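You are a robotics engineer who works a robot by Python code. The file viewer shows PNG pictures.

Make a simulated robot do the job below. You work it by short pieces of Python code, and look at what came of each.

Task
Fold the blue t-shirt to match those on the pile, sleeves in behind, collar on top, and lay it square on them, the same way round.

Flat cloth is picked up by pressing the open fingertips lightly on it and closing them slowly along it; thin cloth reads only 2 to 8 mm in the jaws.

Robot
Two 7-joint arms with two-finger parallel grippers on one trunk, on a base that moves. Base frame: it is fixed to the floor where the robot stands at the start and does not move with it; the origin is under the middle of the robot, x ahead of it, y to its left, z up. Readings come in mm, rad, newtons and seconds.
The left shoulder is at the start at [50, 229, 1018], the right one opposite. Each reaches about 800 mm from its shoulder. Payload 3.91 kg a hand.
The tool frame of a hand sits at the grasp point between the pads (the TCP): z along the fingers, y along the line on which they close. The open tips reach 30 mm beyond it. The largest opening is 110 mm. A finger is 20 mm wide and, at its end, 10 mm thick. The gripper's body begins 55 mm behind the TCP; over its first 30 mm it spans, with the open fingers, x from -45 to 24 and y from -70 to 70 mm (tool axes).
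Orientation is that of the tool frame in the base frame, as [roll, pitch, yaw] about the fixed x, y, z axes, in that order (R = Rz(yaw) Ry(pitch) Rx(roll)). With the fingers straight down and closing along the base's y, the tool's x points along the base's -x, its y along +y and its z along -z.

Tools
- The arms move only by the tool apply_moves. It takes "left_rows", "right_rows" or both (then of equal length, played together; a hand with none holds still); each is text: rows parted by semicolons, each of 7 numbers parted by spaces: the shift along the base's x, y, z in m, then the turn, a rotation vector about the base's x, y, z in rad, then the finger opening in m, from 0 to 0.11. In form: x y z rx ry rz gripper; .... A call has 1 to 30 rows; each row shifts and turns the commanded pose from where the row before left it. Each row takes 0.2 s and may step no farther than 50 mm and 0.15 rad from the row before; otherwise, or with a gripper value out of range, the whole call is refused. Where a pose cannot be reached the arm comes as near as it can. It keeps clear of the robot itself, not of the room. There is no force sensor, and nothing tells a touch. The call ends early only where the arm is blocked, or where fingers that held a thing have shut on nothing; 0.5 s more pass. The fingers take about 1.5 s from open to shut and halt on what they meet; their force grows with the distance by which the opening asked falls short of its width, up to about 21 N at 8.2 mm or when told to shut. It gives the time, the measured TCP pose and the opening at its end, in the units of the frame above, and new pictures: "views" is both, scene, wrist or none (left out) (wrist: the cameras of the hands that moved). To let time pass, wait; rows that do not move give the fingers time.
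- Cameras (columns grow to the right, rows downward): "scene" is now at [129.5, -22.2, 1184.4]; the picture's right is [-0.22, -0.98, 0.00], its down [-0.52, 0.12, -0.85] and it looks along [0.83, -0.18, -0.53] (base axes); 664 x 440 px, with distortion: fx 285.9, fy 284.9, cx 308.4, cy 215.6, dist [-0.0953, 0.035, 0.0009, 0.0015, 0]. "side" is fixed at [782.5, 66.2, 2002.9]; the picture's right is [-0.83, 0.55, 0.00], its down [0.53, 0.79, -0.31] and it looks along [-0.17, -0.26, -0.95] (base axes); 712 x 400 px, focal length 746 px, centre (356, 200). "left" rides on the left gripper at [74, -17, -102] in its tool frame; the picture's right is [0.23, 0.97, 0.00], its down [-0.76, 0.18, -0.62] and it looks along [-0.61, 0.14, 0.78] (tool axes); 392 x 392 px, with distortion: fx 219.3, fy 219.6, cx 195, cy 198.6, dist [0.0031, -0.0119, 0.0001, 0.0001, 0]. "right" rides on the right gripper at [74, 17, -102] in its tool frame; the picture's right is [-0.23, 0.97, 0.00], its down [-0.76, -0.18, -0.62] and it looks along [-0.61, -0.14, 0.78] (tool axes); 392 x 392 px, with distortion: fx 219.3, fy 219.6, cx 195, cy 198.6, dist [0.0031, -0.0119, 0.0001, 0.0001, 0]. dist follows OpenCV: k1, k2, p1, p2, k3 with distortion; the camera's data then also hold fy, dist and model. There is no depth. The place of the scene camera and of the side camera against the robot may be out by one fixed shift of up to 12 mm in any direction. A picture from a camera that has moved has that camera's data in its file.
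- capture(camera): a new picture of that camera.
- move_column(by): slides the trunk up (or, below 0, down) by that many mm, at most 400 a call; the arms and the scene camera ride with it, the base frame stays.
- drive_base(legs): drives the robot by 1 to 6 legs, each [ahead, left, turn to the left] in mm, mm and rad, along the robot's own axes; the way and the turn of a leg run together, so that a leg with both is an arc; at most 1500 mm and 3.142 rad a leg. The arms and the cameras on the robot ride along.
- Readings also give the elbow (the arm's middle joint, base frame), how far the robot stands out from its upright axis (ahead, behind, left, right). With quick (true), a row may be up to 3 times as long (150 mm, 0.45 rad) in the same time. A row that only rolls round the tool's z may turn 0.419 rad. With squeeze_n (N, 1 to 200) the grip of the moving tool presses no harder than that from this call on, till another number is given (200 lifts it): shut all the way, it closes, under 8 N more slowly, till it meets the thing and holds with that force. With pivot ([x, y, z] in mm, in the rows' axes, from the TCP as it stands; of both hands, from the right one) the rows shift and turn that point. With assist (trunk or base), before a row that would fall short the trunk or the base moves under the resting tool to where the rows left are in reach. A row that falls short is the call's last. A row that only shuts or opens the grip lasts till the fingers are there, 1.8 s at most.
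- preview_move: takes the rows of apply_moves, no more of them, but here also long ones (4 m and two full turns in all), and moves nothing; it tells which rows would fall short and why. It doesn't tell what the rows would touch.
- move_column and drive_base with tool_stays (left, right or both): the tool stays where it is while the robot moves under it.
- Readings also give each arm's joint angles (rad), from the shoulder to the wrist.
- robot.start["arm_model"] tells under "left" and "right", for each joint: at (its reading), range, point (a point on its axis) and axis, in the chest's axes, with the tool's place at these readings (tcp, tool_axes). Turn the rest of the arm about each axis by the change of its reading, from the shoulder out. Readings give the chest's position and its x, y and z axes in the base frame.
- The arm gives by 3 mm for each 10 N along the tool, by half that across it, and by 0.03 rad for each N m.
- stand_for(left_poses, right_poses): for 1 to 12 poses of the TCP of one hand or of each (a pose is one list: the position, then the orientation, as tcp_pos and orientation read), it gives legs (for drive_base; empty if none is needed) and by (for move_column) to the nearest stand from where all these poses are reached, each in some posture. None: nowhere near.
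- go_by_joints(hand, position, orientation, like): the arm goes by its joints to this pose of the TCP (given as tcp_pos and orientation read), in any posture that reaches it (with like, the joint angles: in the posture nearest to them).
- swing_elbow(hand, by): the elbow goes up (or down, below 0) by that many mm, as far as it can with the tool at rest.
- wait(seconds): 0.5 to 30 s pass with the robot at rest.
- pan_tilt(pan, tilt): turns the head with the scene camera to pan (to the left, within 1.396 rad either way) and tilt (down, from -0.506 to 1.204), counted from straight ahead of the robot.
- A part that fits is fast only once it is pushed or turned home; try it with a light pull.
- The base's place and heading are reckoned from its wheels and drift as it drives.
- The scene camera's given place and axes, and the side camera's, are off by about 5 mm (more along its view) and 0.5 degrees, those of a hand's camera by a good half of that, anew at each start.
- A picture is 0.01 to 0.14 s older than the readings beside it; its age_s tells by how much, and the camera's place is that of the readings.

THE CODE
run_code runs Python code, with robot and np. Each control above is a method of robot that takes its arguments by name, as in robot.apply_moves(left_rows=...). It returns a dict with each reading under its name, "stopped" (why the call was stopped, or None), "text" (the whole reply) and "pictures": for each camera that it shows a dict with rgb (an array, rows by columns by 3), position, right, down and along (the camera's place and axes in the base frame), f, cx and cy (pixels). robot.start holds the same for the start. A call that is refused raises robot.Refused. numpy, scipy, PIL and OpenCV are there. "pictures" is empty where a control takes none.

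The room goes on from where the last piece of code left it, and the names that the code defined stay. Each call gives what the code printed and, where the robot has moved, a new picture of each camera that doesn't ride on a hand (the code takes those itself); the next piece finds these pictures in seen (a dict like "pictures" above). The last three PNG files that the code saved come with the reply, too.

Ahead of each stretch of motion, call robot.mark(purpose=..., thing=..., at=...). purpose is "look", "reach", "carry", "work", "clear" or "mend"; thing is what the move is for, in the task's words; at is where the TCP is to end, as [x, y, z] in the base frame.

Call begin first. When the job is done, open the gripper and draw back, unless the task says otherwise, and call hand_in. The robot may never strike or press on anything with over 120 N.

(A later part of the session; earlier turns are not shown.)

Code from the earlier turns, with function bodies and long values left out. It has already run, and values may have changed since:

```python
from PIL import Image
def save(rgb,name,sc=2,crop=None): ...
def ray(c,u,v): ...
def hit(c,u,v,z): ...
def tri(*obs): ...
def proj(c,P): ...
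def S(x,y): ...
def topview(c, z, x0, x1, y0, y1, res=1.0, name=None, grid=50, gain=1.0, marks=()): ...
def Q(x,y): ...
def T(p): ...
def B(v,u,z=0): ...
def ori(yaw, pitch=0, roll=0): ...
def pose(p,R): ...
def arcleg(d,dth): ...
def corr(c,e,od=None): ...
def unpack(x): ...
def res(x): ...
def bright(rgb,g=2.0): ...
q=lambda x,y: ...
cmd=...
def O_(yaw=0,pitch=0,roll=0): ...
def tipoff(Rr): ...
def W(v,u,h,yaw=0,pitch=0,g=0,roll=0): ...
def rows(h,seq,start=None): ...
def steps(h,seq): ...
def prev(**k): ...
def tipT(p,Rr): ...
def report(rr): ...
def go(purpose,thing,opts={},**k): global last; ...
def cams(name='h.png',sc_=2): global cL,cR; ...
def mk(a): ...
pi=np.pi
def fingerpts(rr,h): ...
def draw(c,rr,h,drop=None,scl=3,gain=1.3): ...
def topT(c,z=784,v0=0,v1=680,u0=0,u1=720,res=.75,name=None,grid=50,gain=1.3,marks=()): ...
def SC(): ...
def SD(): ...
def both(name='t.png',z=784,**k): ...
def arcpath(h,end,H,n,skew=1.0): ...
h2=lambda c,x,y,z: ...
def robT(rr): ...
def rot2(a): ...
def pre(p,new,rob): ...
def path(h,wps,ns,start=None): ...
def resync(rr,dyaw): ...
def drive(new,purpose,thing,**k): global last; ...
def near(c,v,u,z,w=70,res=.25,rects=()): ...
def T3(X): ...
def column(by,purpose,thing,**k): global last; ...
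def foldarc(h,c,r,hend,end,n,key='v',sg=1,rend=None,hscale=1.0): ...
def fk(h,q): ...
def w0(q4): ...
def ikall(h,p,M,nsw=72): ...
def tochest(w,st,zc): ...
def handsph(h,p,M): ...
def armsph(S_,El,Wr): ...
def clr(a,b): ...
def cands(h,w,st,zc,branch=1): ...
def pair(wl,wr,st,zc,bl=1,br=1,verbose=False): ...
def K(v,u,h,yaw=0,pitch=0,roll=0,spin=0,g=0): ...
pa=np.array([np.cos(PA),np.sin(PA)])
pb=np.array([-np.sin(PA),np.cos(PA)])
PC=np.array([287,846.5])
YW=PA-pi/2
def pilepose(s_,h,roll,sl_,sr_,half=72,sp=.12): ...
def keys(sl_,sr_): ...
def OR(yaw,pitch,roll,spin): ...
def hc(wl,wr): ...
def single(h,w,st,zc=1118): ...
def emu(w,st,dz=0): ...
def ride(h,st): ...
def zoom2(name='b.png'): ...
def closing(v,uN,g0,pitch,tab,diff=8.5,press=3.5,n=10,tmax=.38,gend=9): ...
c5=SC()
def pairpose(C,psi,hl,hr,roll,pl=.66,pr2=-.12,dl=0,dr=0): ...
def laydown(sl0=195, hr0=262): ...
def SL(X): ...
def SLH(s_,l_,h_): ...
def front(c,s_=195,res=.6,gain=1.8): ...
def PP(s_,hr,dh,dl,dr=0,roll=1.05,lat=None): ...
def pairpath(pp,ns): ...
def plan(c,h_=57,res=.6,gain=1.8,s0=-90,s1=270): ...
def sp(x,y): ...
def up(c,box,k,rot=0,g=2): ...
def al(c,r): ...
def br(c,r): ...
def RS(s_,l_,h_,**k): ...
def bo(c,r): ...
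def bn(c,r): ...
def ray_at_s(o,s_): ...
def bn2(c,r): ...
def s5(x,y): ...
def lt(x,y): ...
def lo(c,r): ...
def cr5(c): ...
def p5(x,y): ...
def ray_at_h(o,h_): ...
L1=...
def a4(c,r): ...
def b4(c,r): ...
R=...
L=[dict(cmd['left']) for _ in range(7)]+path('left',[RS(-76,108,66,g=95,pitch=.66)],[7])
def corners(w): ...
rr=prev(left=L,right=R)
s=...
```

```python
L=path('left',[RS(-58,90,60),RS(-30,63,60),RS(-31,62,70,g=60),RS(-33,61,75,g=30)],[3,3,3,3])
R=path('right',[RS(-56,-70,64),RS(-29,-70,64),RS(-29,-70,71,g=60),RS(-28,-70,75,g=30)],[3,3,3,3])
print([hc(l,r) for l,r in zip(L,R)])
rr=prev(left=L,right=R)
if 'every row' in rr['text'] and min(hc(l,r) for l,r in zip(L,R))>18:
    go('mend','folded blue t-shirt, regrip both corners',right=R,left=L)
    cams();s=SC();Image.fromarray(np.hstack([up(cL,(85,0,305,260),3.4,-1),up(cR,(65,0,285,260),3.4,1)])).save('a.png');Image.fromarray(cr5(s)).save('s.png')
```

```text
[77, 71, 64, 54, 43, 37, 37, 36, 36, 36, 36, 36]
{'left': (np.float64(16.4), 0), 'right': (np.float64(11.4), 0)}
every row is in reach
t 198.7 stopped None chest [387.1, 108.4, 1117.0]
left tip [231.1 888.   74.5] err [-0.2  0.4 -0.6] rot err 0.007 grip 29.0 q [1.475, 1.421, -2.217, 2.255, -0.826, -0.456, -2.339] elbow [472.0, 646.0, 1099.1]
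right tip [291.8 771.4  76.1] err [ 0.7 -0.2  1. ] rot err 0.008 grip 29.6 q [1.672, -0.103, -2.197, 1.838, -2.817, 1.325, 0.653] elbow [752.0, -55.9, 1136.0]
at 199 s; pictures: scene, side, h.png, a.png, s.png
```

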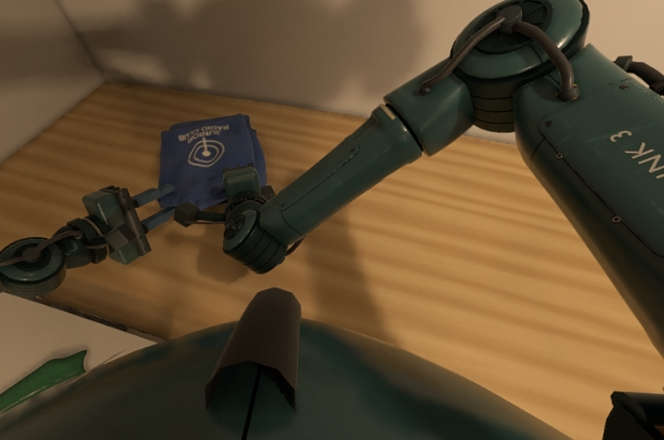

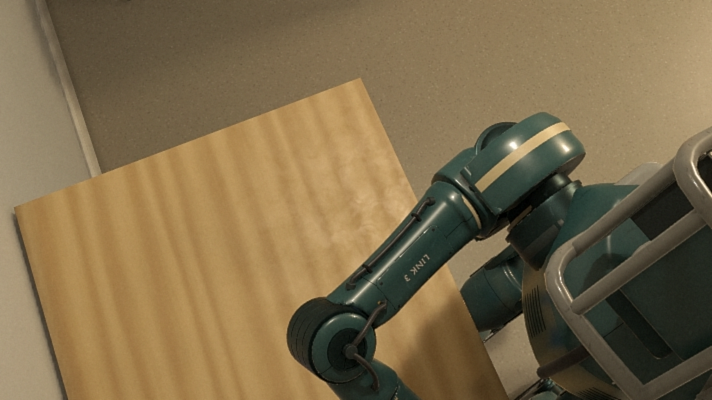

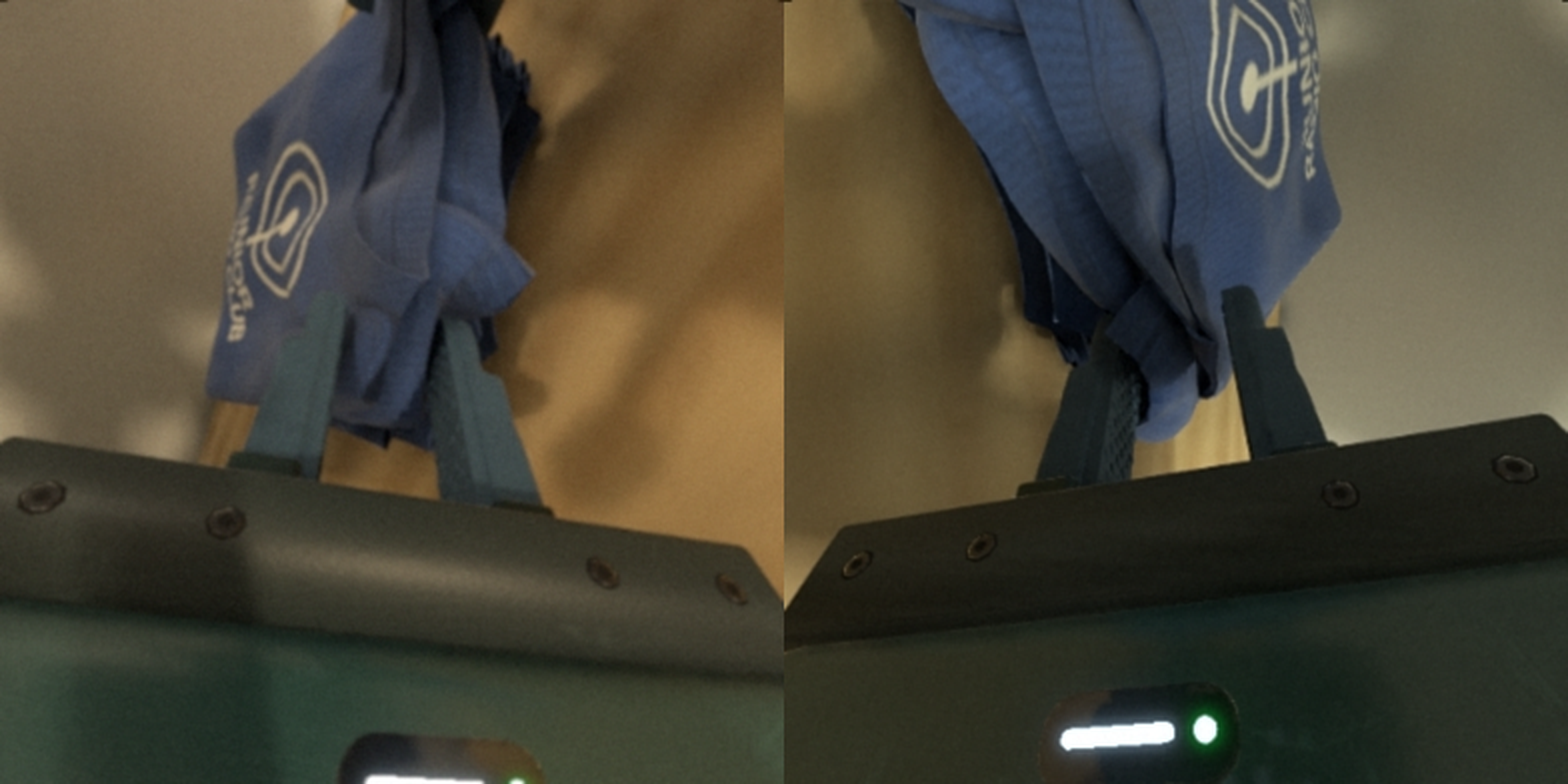

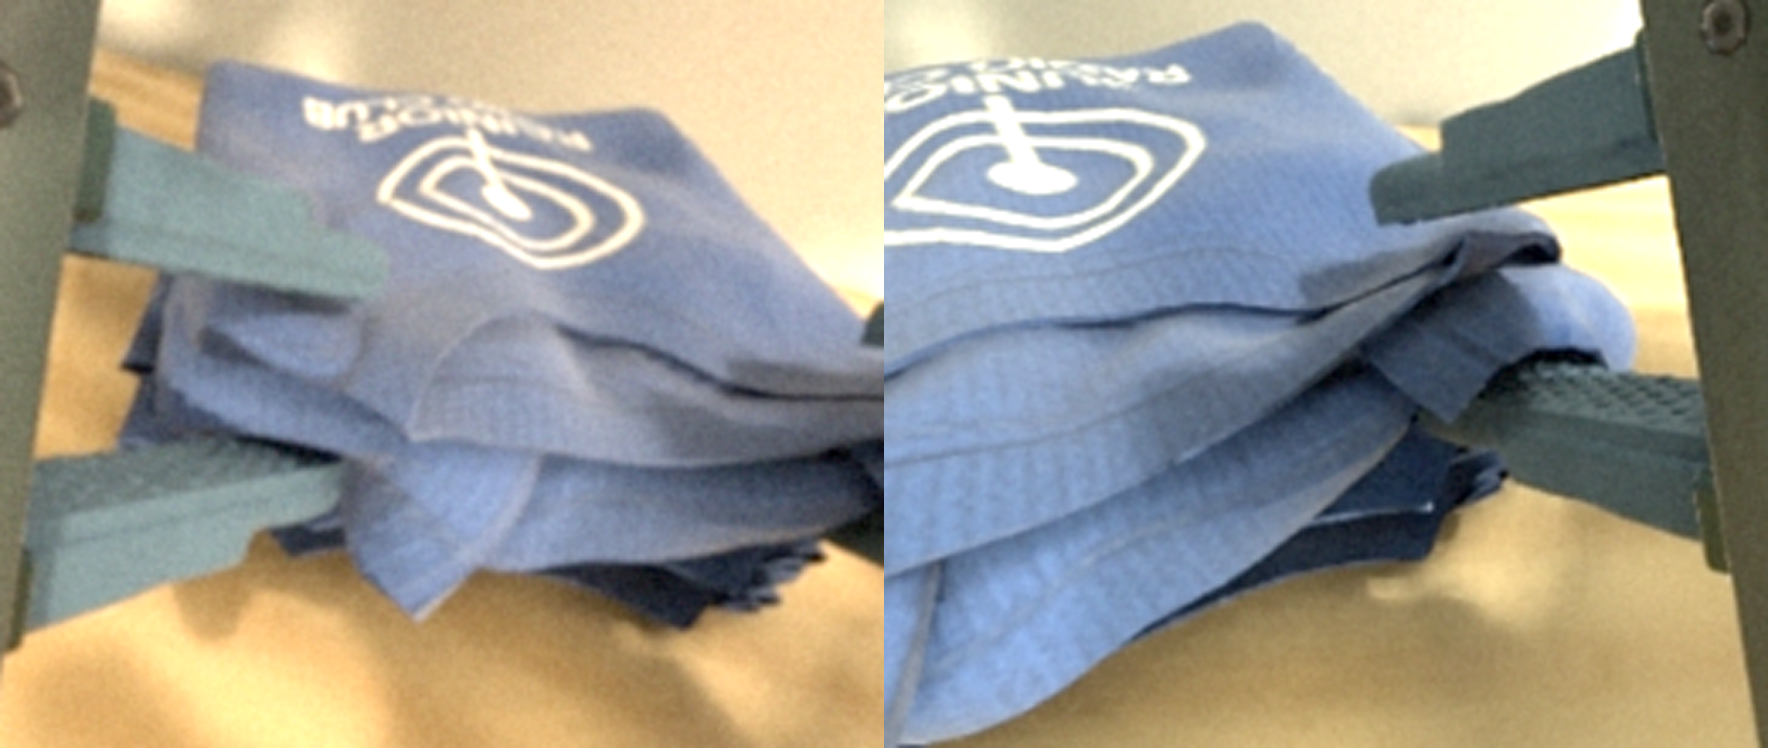

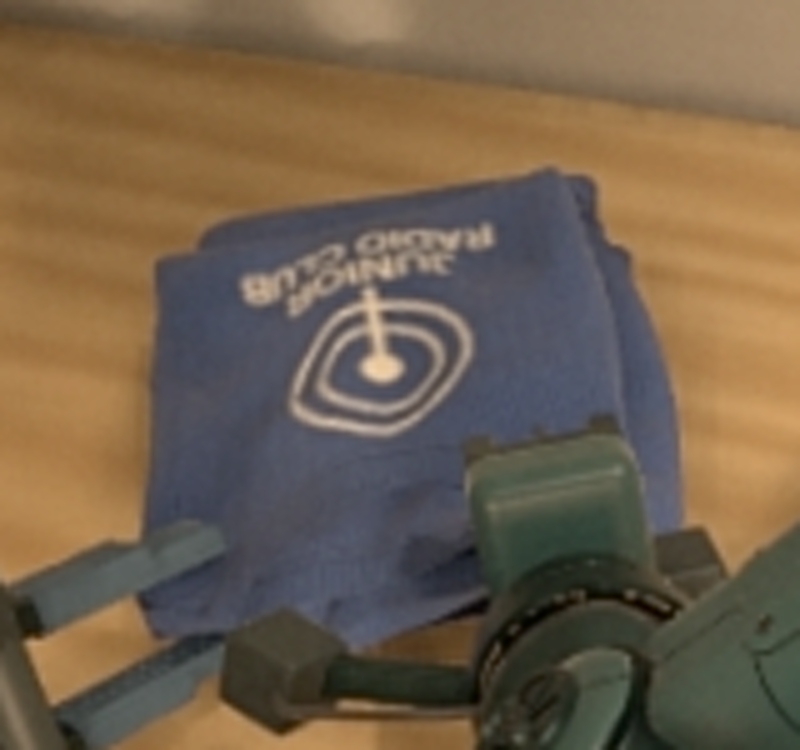

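```python
Image.fromarray(np.hstack([up(cL,(140,110,290,250),6,-1,2.4),up(cR,(120,110,270,250),6,1,2.4)])).save('a.png')
def z6l(c,r): return (cL,140+r/6,110+(839-c)/6)
for n,o in (('farL',[(cL,208/2,392/2),s5(158,260)]),('farR',[(cL,236/2,132/2),(cR,(1340-784)/2,215/2),s5(553,170)])):
    x=tri(*o);print(n,SL(x[0]),[float(k) for k in x[1]])
```

```text
farL [131.7  92.6  93. ] [0.3, 0.3]
farR [147.2 -77.7  99.7] [2.9, 3.8, 1.4]
at 199 s; pictures: a.png
```

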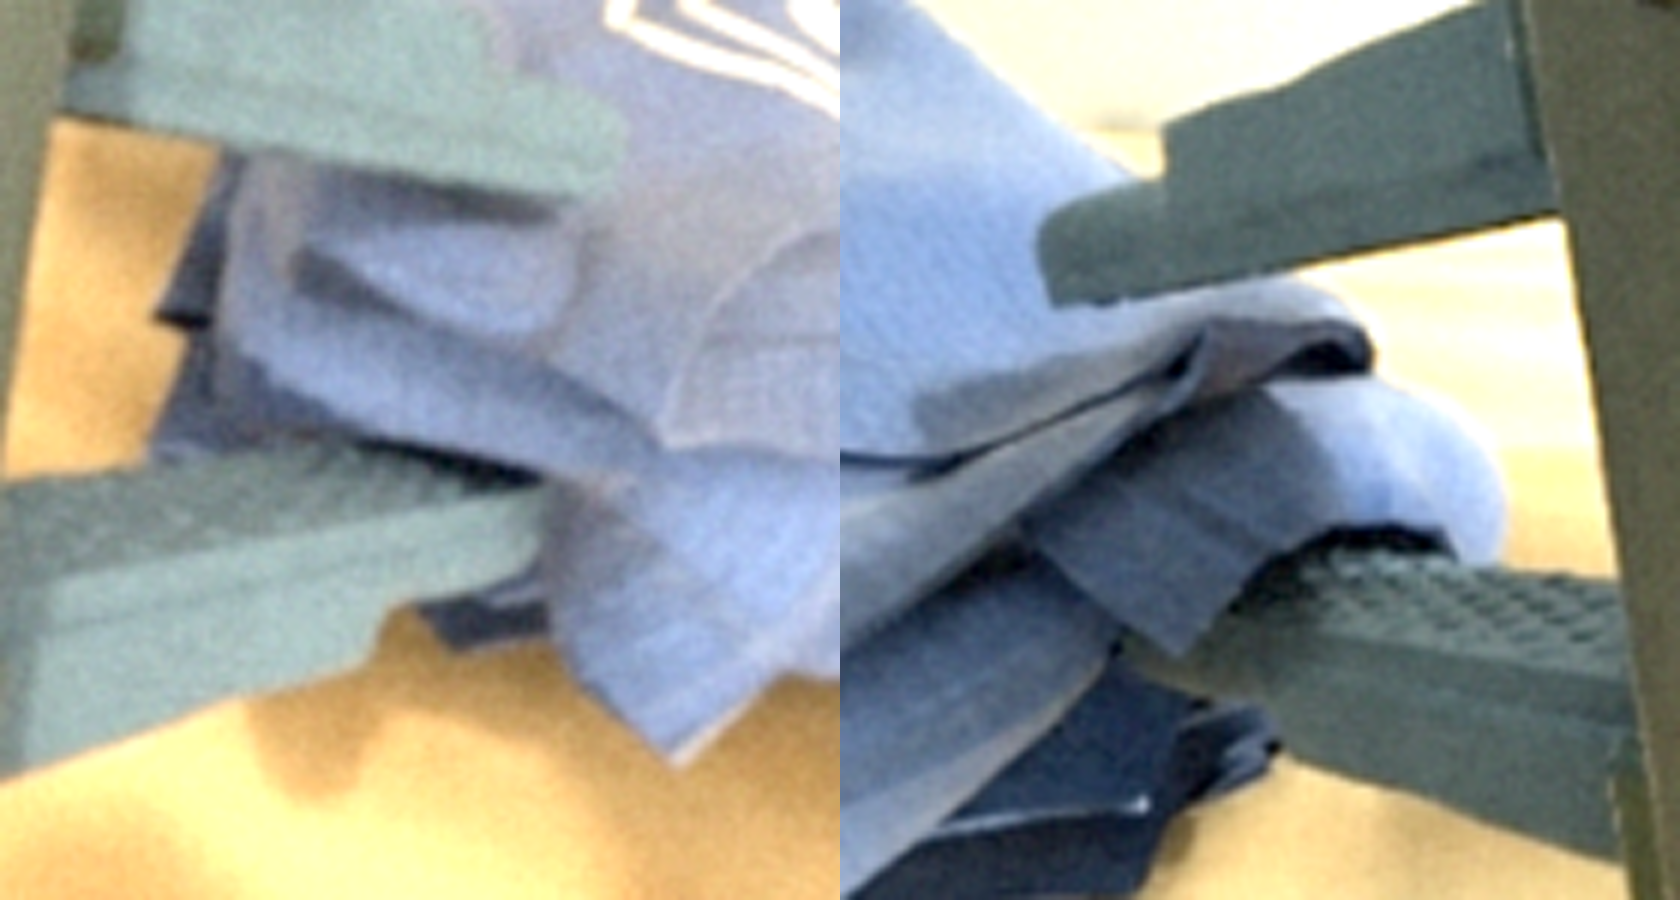

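```python
L=path('left',[dict(g=0,h=74)],[1]);R=path('right',[dict(g=0,h=74)],[1])
L+=[dict(L[-1]) for _ in range(3)];R+=[dict(R[-1]) for _ in range(3)]
go('mend','folded blue t-shirt, regrip both corners',right=R,left=L)
cams();s=SC();Image.fromarray(np.hstack([up(cL,(110,60,290,250),4.5,-1,2.4),up(cR,(100,60,280,250),4.5,1,2.4)])).save('a.png');Image.fromarray(cr5(s)).save('s.png')
```

```text
t 200.1 stopped None chest [387.1, 108.4, 1117.0]
left tip [231.2 888.1  74.4] err [-0.1  0.4  0.3] rot err 0.007 grip 9.2 q [1.475, 1.421, -2.217, 2.255, -0.826, -0.457, -2.337] elbow [472.0, 646.0, 1099.1]
right tip [291.8 772.4  75.2] err [0.8 0.9 1.1] rot err 0.007 grip 7.2 q [1.669, -0.106, -2.199, 1.834, -2.819, 1.326, 0.653] elbow [752.1, -54.8, 1135.1]
at 200 s; pictures: scene, side, h.png, a.png, s.png
```

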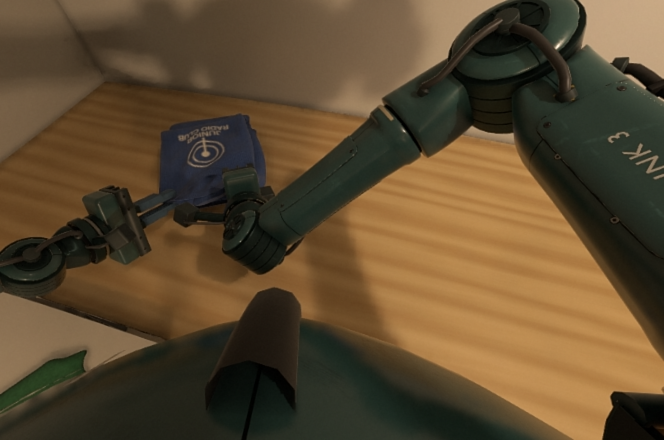

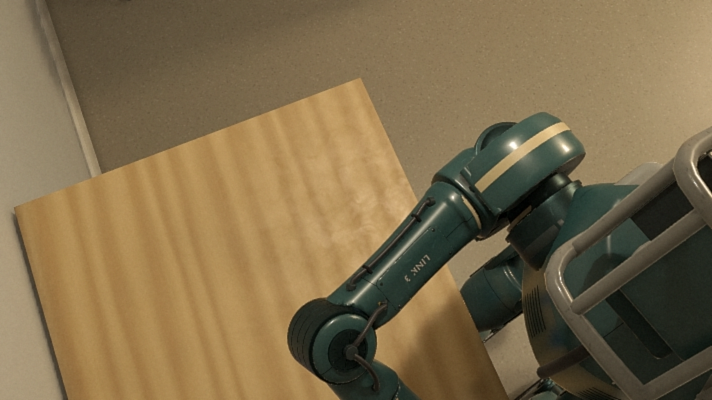

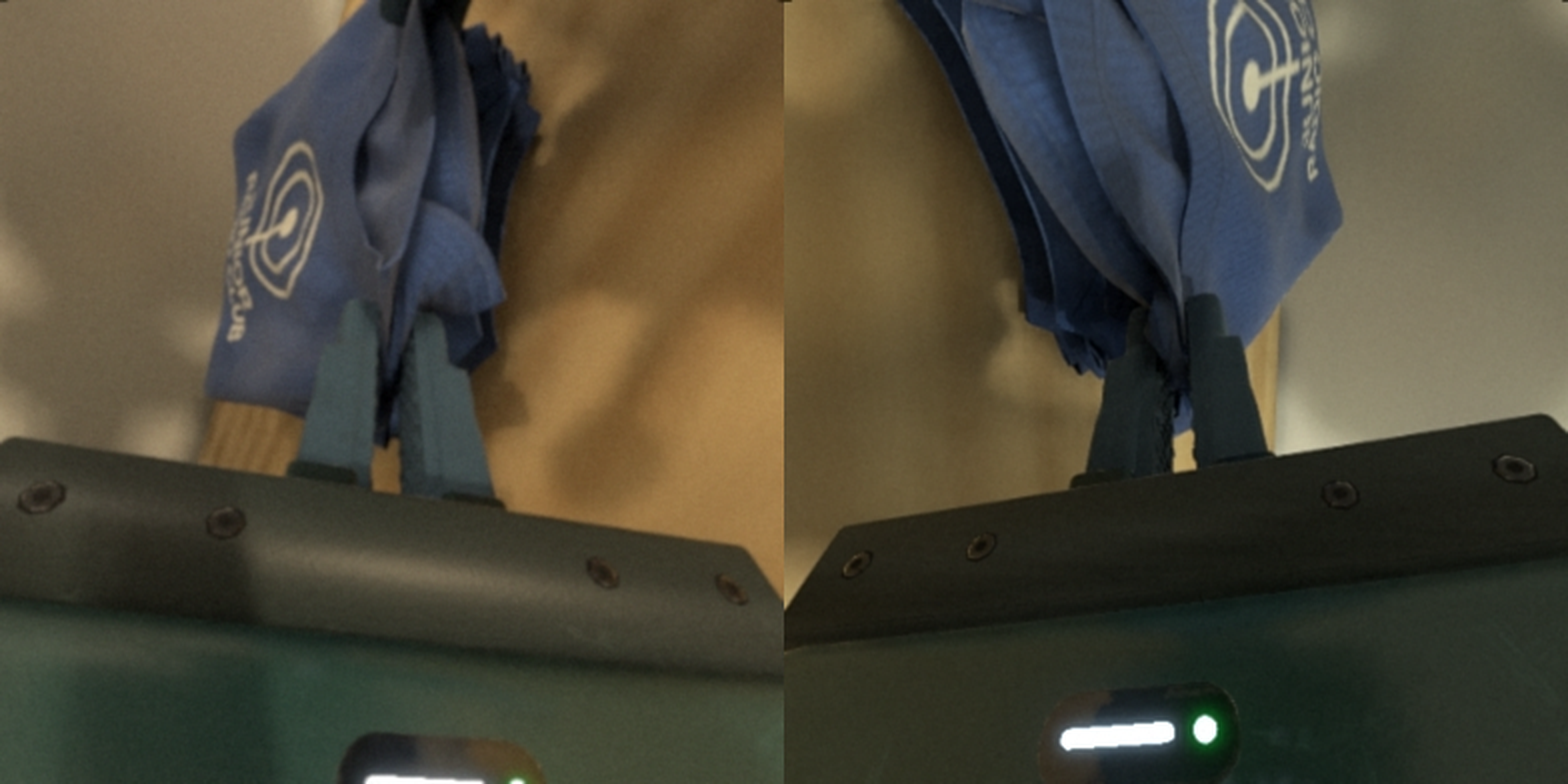

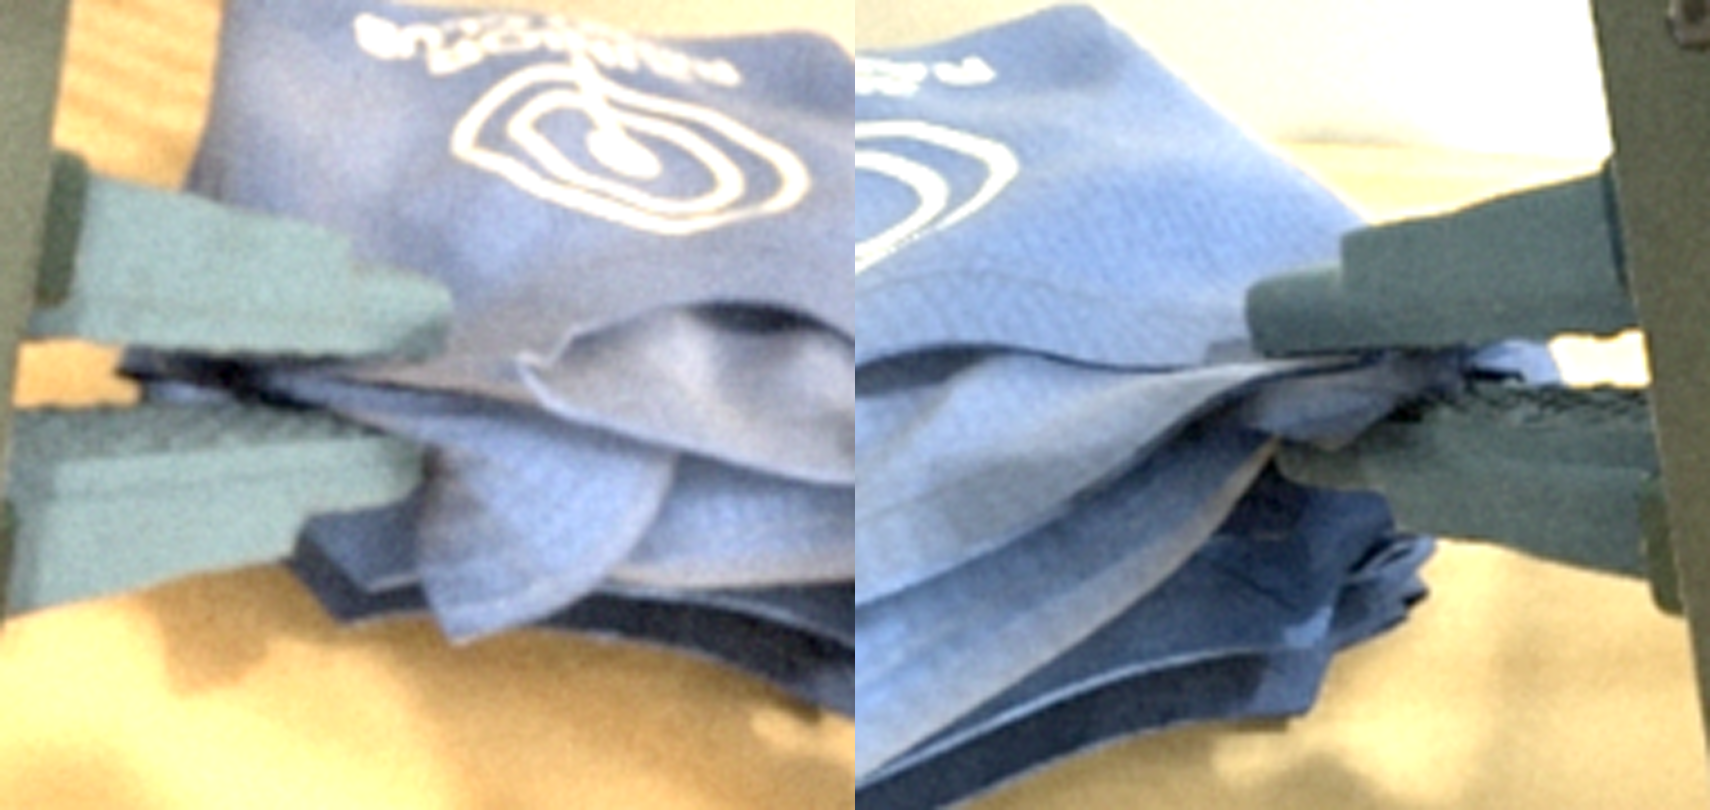

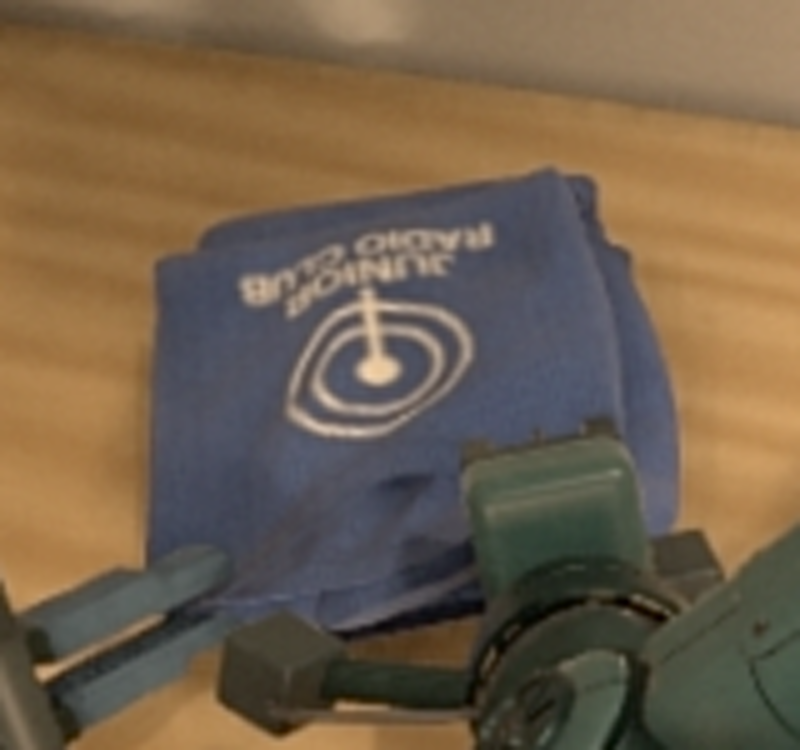

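```python
def PQ(s_,hr,dh,dl,latc,half=68.5,roll=1.05,dyaw=-.06):
    ql=PC+pa*(s_+dl)+pb*(latc+half);qr=PC+pa*s_+pb*(latc-half)
    return K(*ql,hr+dh,YW+dyaw,.66,roll,pi),K(*qr,hr,YW+dyaw,-.12,roll,0)
pp=[PQ(-5,122,0,-5,-4.5,66.5,1.09,0),PQ(45,183,-2,-5,-3,68,1.07,-.01),PQ(108,235,-4,-4,0,68.5,1.06,-.03),PQ(160,272,-7,-2,3),PQ(198,278,-7,0,6)]
L,R=pairpath(pp,[3,4,4,4,4])
print(min(hc(l,r) for l,r in zip(L,R)))
rr=prev(left=L,right=R)
if 'every row' in rr['text']:
    go('mend','folded blue t-shirt, lay it square on the pile again',left=L,right=R)
    robot.wait(seconds=.6)
    cams();s=SC();save(bright(s['rgb'],1.4),'s.png',3,(100,10,400,260))
    Image.fromarray(np.hstack([front(c,200) for c in (s,cL,cR)])).save('a.png')
```

```text
37
{'left': (np.float64(21.3), 0.008), 'right': (np.float64(21.4), 0.008)}
left hand would fall short: row 9, 11, 13 (row 9: joint 3, 7 at its end (1 is at the shoulder); short by 22.0 mm and 0.017 rad; another posture of the arm reaches the last pose; with assist the robot looks for a place from which the rows are in reach)
at 200 s; pictures: scene, side
```

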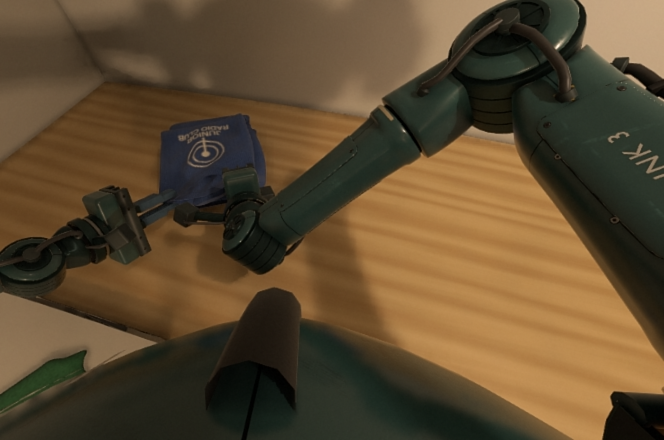

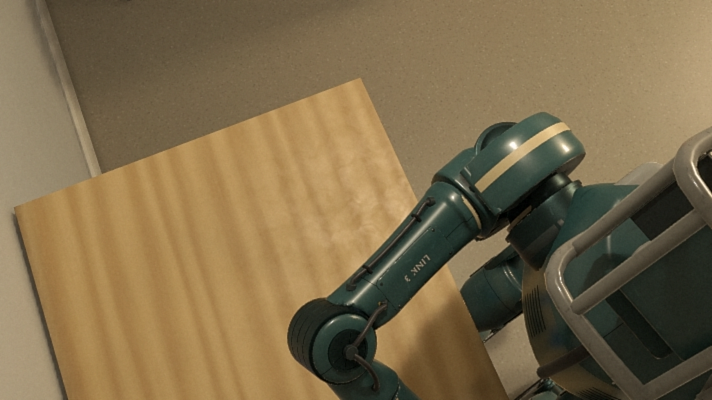

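```python
am=robot.start['arm_model']['left'];print([j['range'] for j in (am['joints'] if 'joints' in am else am)] if not isinstance(am,dict) or 'joints' in am else am.keys())
def lift(ro,dy,dp=0):
    pp=[PQ(-5,122,0,-5,-4.5,66.5,1.1+(ro-1.1)*.3,dy*.3),PQ(45,183,-2,-5,-3,68,1.1+(ro-1.1)*.7,dy*.7),PQ(108,235,-4,-4,0,68.5,ro,dy),PQ(160,272,-7,-2,3,68.5,ro,dy),PQ(198,278,-7,0,6,68.5,ro,dy)]
    for p,f in zip(pp,(.3,.7,1,1,1)): p[0]['a'][4]+=dp*f
    return pairpath(pp,[3,4,4,4,4])
for ro,dy,dp in ((.92,0,0),(.85,0,0),(1.05,0,.12),(.95,0,.15),(1.2,0,0),(1.05,0,-.1)):
    L,R=lift(ro,dy,dp);print(ro,dy,dp,min(hc(l,r) for l,r in zip(L,R)));rr=prev(left=L,right=R)
```

```text
dict_keys(['at', 'range', 'point', 'axis', 'slides', 'tcp', 'tool_axes'])
0.92 0 0 37
{'left': (np.float64(21.6), 0.018), 'right': (np.float64(21.7), 0.018)}
left hand would fall short: row 6, 7, 8, 9, 10, 11, 13 (row 6: joint 3, 7 at its end (1 is at the shoulder); short by 11.0 mm and 0.017 rad; another posture of the arm reaches the last pose; with assist the robot looks for a place from which the rows are in reach)
0.85 0 0 37
{'left': (np.float64(21.7), 0.025), 'right': (np.float64(21.8), 0.025)}
left hand would fall short: row 5, 6, 7, 8, 9, 10, 11, 13 (row 5: joint 3, 7 at its end (1 is at the shoulder); short by 7.0 mm and 0.017 rad; another posture of the arm reaches the last pose; with assist the robot looks for a place from which the rows are in reach)
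1.05 0 0.12 38
{'left': (np.float64(21.3), 0.013), 'right': (np.float64(21.4), 0.005)}
left hand would fall short: row 9 (row 9: joint 3, 7 at its end (1 is at the shoulder); short by 22.0 mm and 0.017 rad; another posture of the arm reaches the last pose; with assist the robot looks for a place from which the rows are in reach)
0.95 0 0.15 39
{'left': (np.float64(21.5), 0.021), 'right': (np.float64(21.6), 0.015)}
left hand would fall short: row 6, 7, 8, 9, 10 (row 6: joint 3, 7 at its end (1 is at the shoulder); short by 8.0 mm and 0.017 rad; another posture of the arm reaches the last pose; with assist the robot looks for a place from which the rows are in reach)
1.2 0 0 37
{'left': (np.float64(21.0), 0.01), 'right': (np.float64(21.1), 0.01)}
every row is in reach
1.05 0 -0.1 25
{'left': (np.float64(21.2), 0.011), 'right': (np.float64(21.4), 0.005)}
left hand would fall short: row 10, 12 (row 10: joint 3, 7 at its end (1 is at the shoulder); short by 21.0 mm and 0.017 rad; another posture of the arm reaches the last pose; with assist the robot looks for a place from which the rows are in reach)
at 200 s; pictures: scene, side
```

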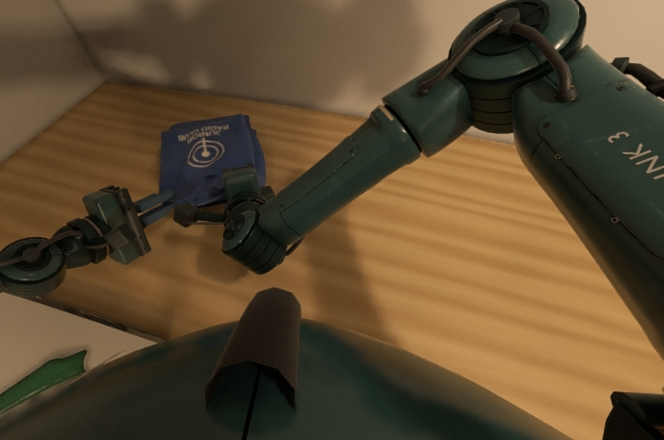

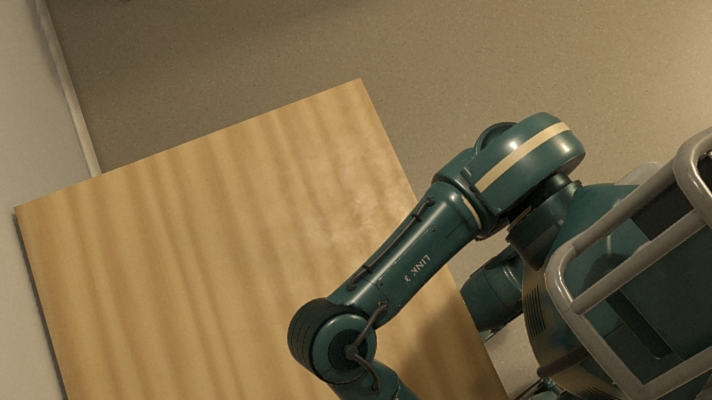

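```python
ro=1.22
L,R=lift(ro,0,0)
dn=[PQ(205,245,-7,0,6,roll=ro,dyaw=0),PQ(172,220,-6,1,6,roll=ro,dyaw=0),PQ(132,183,-5,2,6,roll=ro,dyaw=0),PQ(92,142,-3,4,6,roll=ro,dyaw=-.02),PQ(57,104,-1,6,6,roll=1.18,dyaw=-.04),PQ(25,76,0,7,6,roll=1.15,dyaw=-.06)]
rr=prev(left=L+[p[0] for p in dn],right=R+[p[1] for p in dn]);print([hc(*p) for p in dn])
if 'every row' in rr['text']:
    go('mend','folded blue t-shirt, lay it square on the pile again',left=L,right=R)
    cams();s=SC();save(bright(s['rgb'],1.4),'s.png',3,(100,10,400,260))
    Image.fromarray(np.hstack([front(c,200) for c in (s,cL,cR)])).save('a.png')
```

```text
{'left': (np.float64(54.3), 0.045), 'right': (np.float64(57.3), 0.045)}
every row is in reach
[42, 42, 41, 42, 42, 42]
t 204.5 stopped None chest [387.0, 108.4, 1116.4]
left tip [434.2 997.3 271.1] err [-0.9 -0.3 -0.1] rot err 0.007 grip 9.2 q [2.065, 1.045, -2.269, 1.587, 0.038, 0.066, -2.738] elbow [568.1, 606.9, 1185.0]
right tip [493.7 873.  280.1] err [ 0.6 -0.8  2. ] rot err 0.007 grip 7.4 q [1.868, -0.199, -2.025, 0.988, -2.351, 0.698, 0.009] elbow [734.0, -25.0, 1195.9]
at 205 s; pictures: scene, side, h.png, s.png, a.png
```

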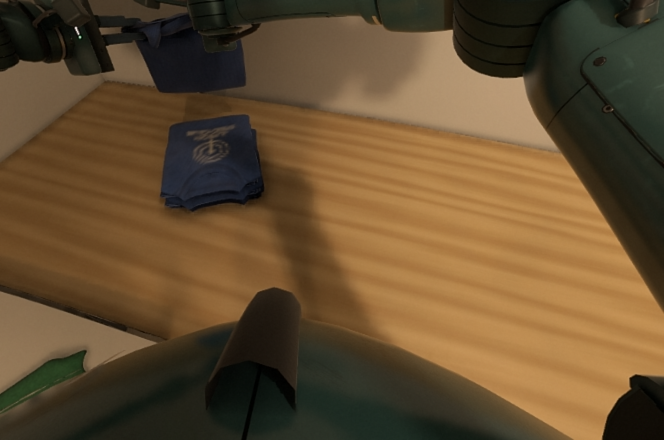

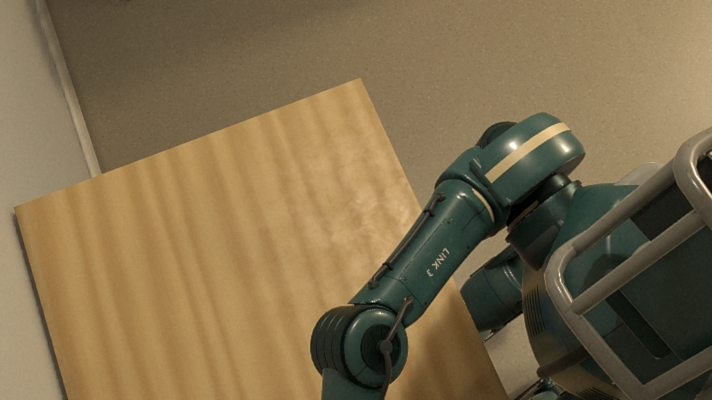

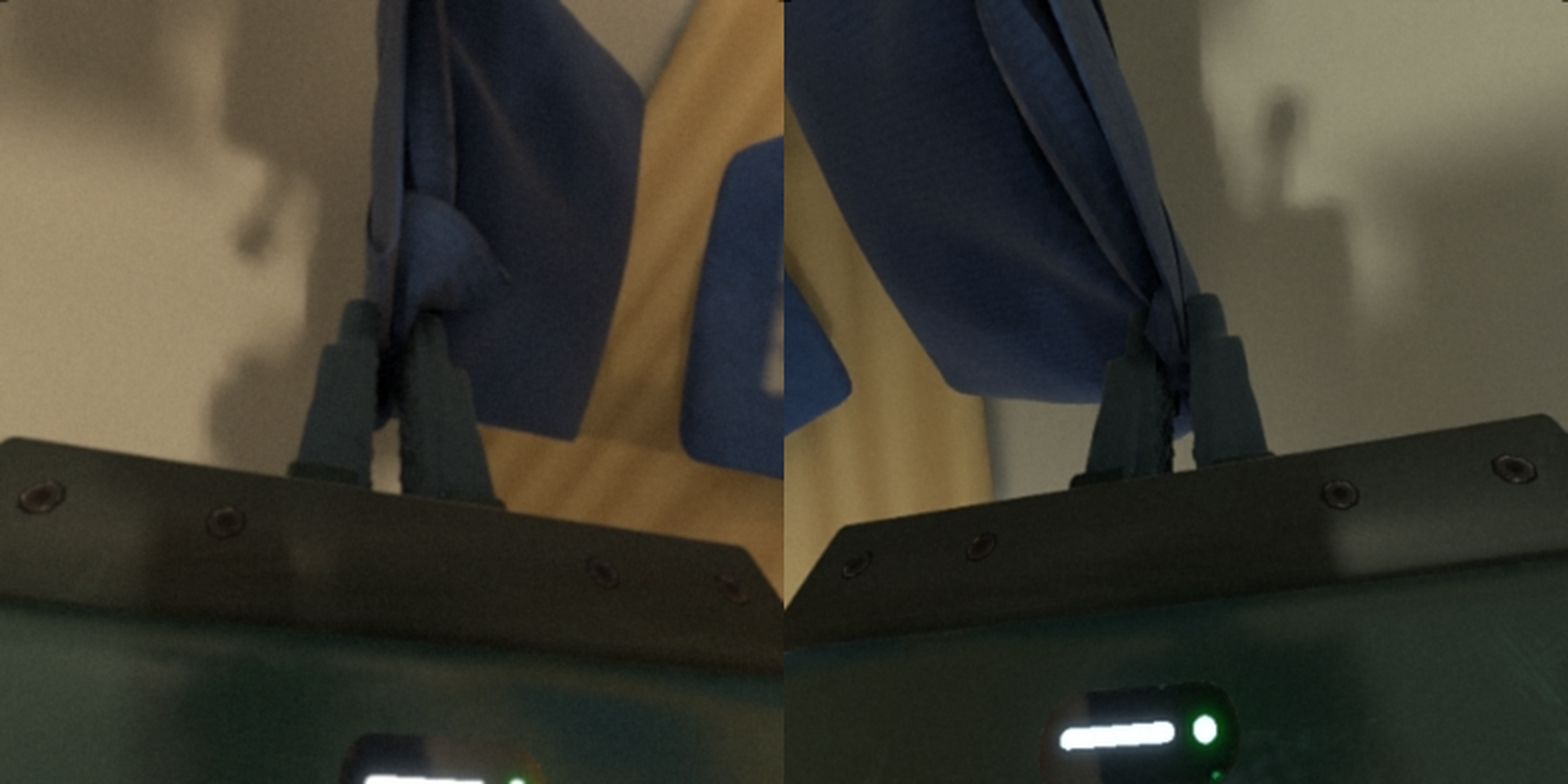

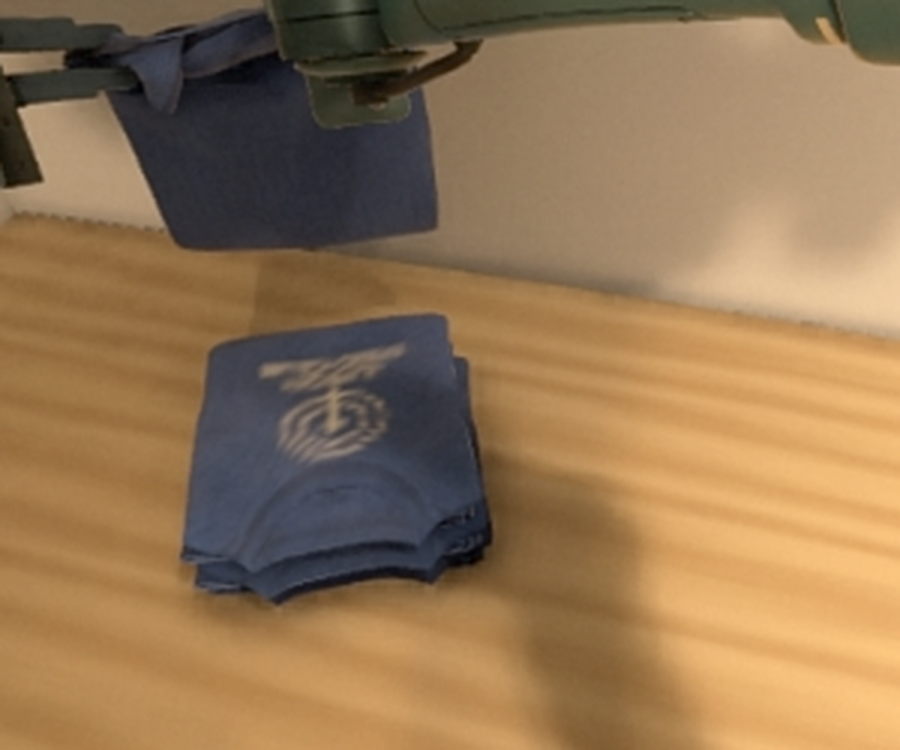

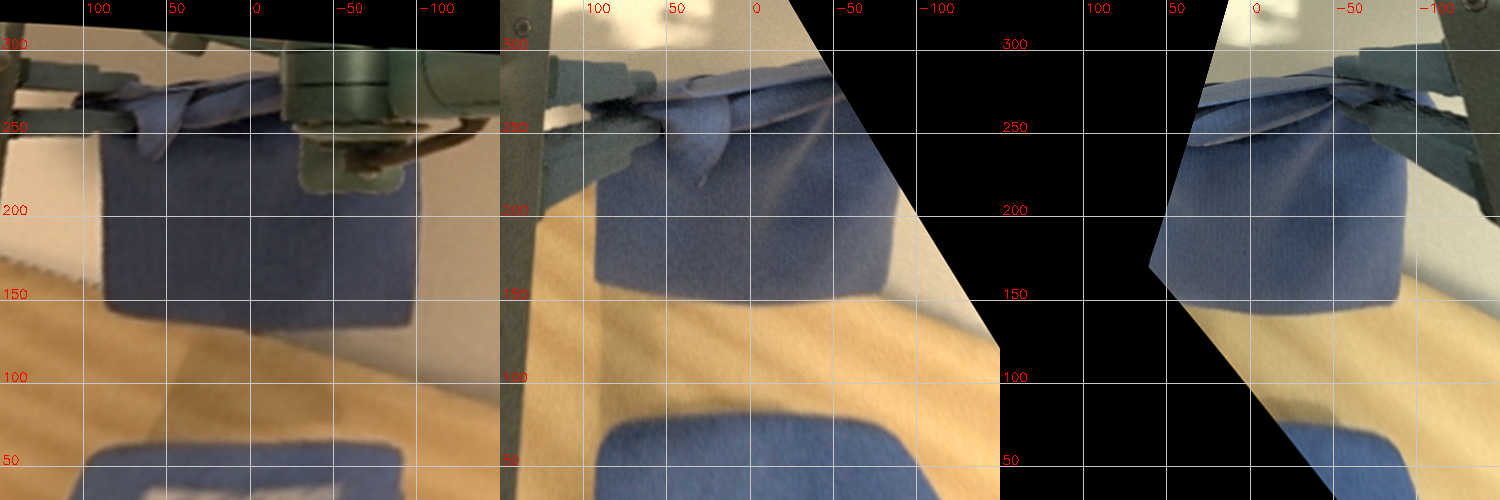

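```python
def s3(x,y): return (s,100+x/3,10+y/3)
for n,o in (('L',[s3(180,247),(cL,574/2,440/2)]),('R',[s3(437,228),(cL,644/2,95/2),(cR,(955-784)/2,392/2)])):
    x=tri(*o);print(n,SL(x[0]),[float(k) for k in x[1]])
import time;time.sleep(1.5)
cams();s=SC();save(bright(s['rgb'],1.4),'s.png',3,(100,10,400,260))
Image.fromarray(np.hstack([plan(c5,53),plan(s,53)])).save('c.png')
```

```text
L [224.9  93.4 130.1] [0.3, 0.3]
R [214.7 -97.8 129.6] [3.2, 4.2, 1.1]
at 206 s; pictures: h.png, s.png, c.png
```

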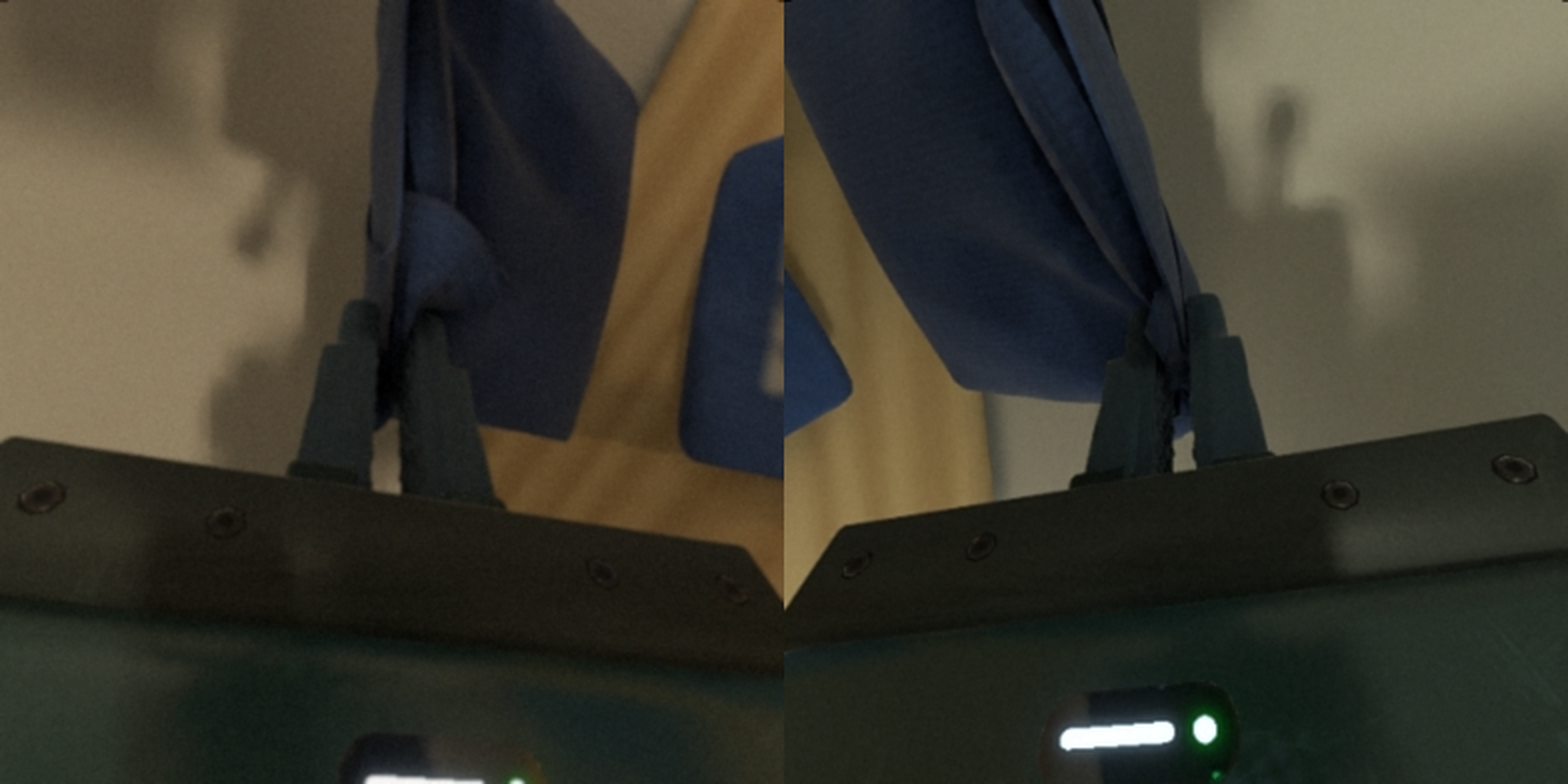

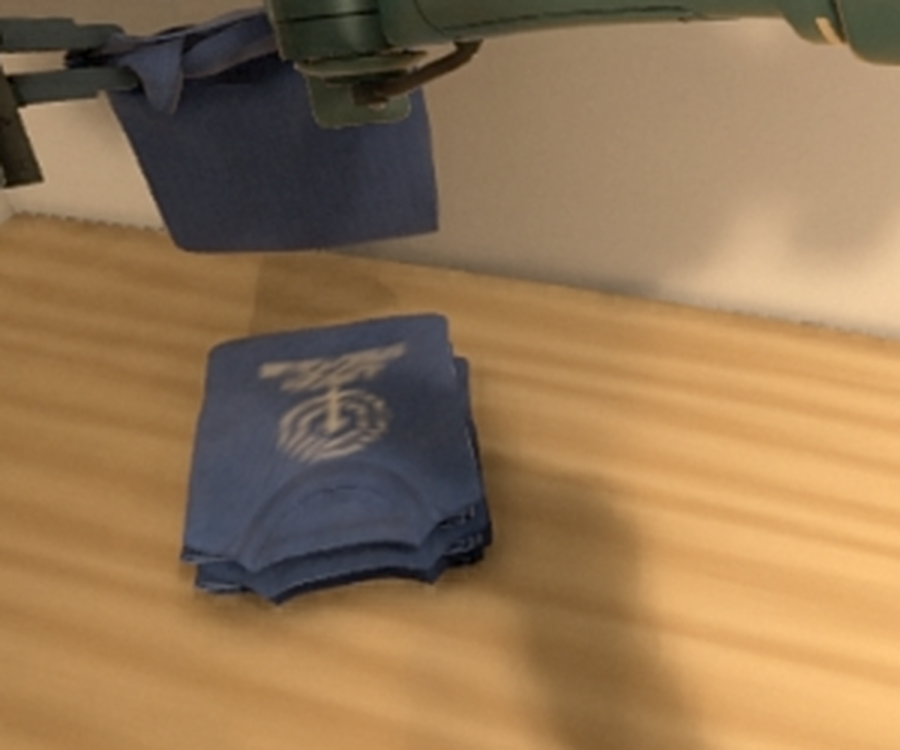

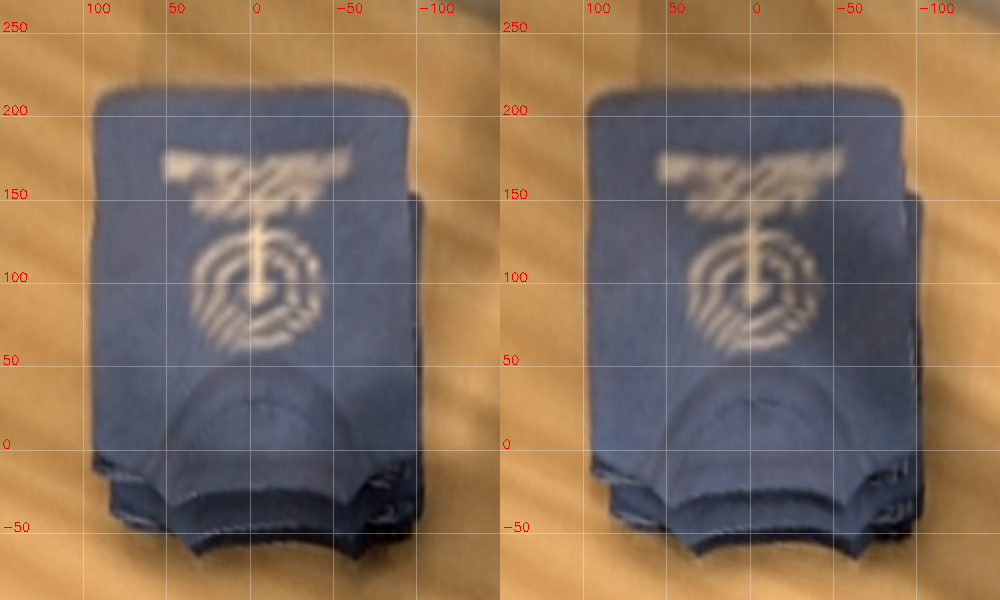

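```python
dn=[PQ(170,238,-8,-4,7,roll=1.22,dyaw=0),PQ(160,204,-8,-5,7,roll=1.22,dyaw=0),PQ(128,170,-7,-3,7,roll=1.22,dyaw=0),PQ(90,130,-4,1,7,roll=1.2,dyaw=-.02),PQ(56,98,-1,4,7,roll=1.17,dyaw=-.04)]
L,R=pairpath(dn,[4,3,3,4,4])
print(min(hc(l,r) for l,r in zip(L,R)))
rr=prev(left=L,right=R)
if 'every row' in rr['text']:
    go('mend','folded blue t-shirt, lay it square on the pile again',left=L,right=R)
    cams();s=SC();Image.fromarray(cr5(s)).save('s.png')
    Image.fromarray(np.hstack([plan(c5,53),plan(s,88)])).save('c.png')
```

```text
42
{'left': (np.float64(15.8), 0.009), 'right': (np.float64(16.6), 0.009)}
every row is in reach
t 210.6 stopped None chest [387.1, 108.4, 1117.0]
left tip [309.3 940.3  96.8] err [-0.2  0.1 -0.2] rot err 0.003 grip 9.2 q [0.878, 1.344, -1.368, 1.963, -0.801, -0.133, -2.381] elbow [483.0, 640.1, 1063.2]
right tip [364.  814.2  99.8] err [ 0.2 -0.3  1.7] rot err 0.004 grip 7.2 q [1.641, -0.129, -2.142, 1.545, -2.815, 1.173, 0.531] elbow [750.1, -47.0, 1127.0]
at 211 s; pictures: scene, side, h.png, s.png, c.png
```

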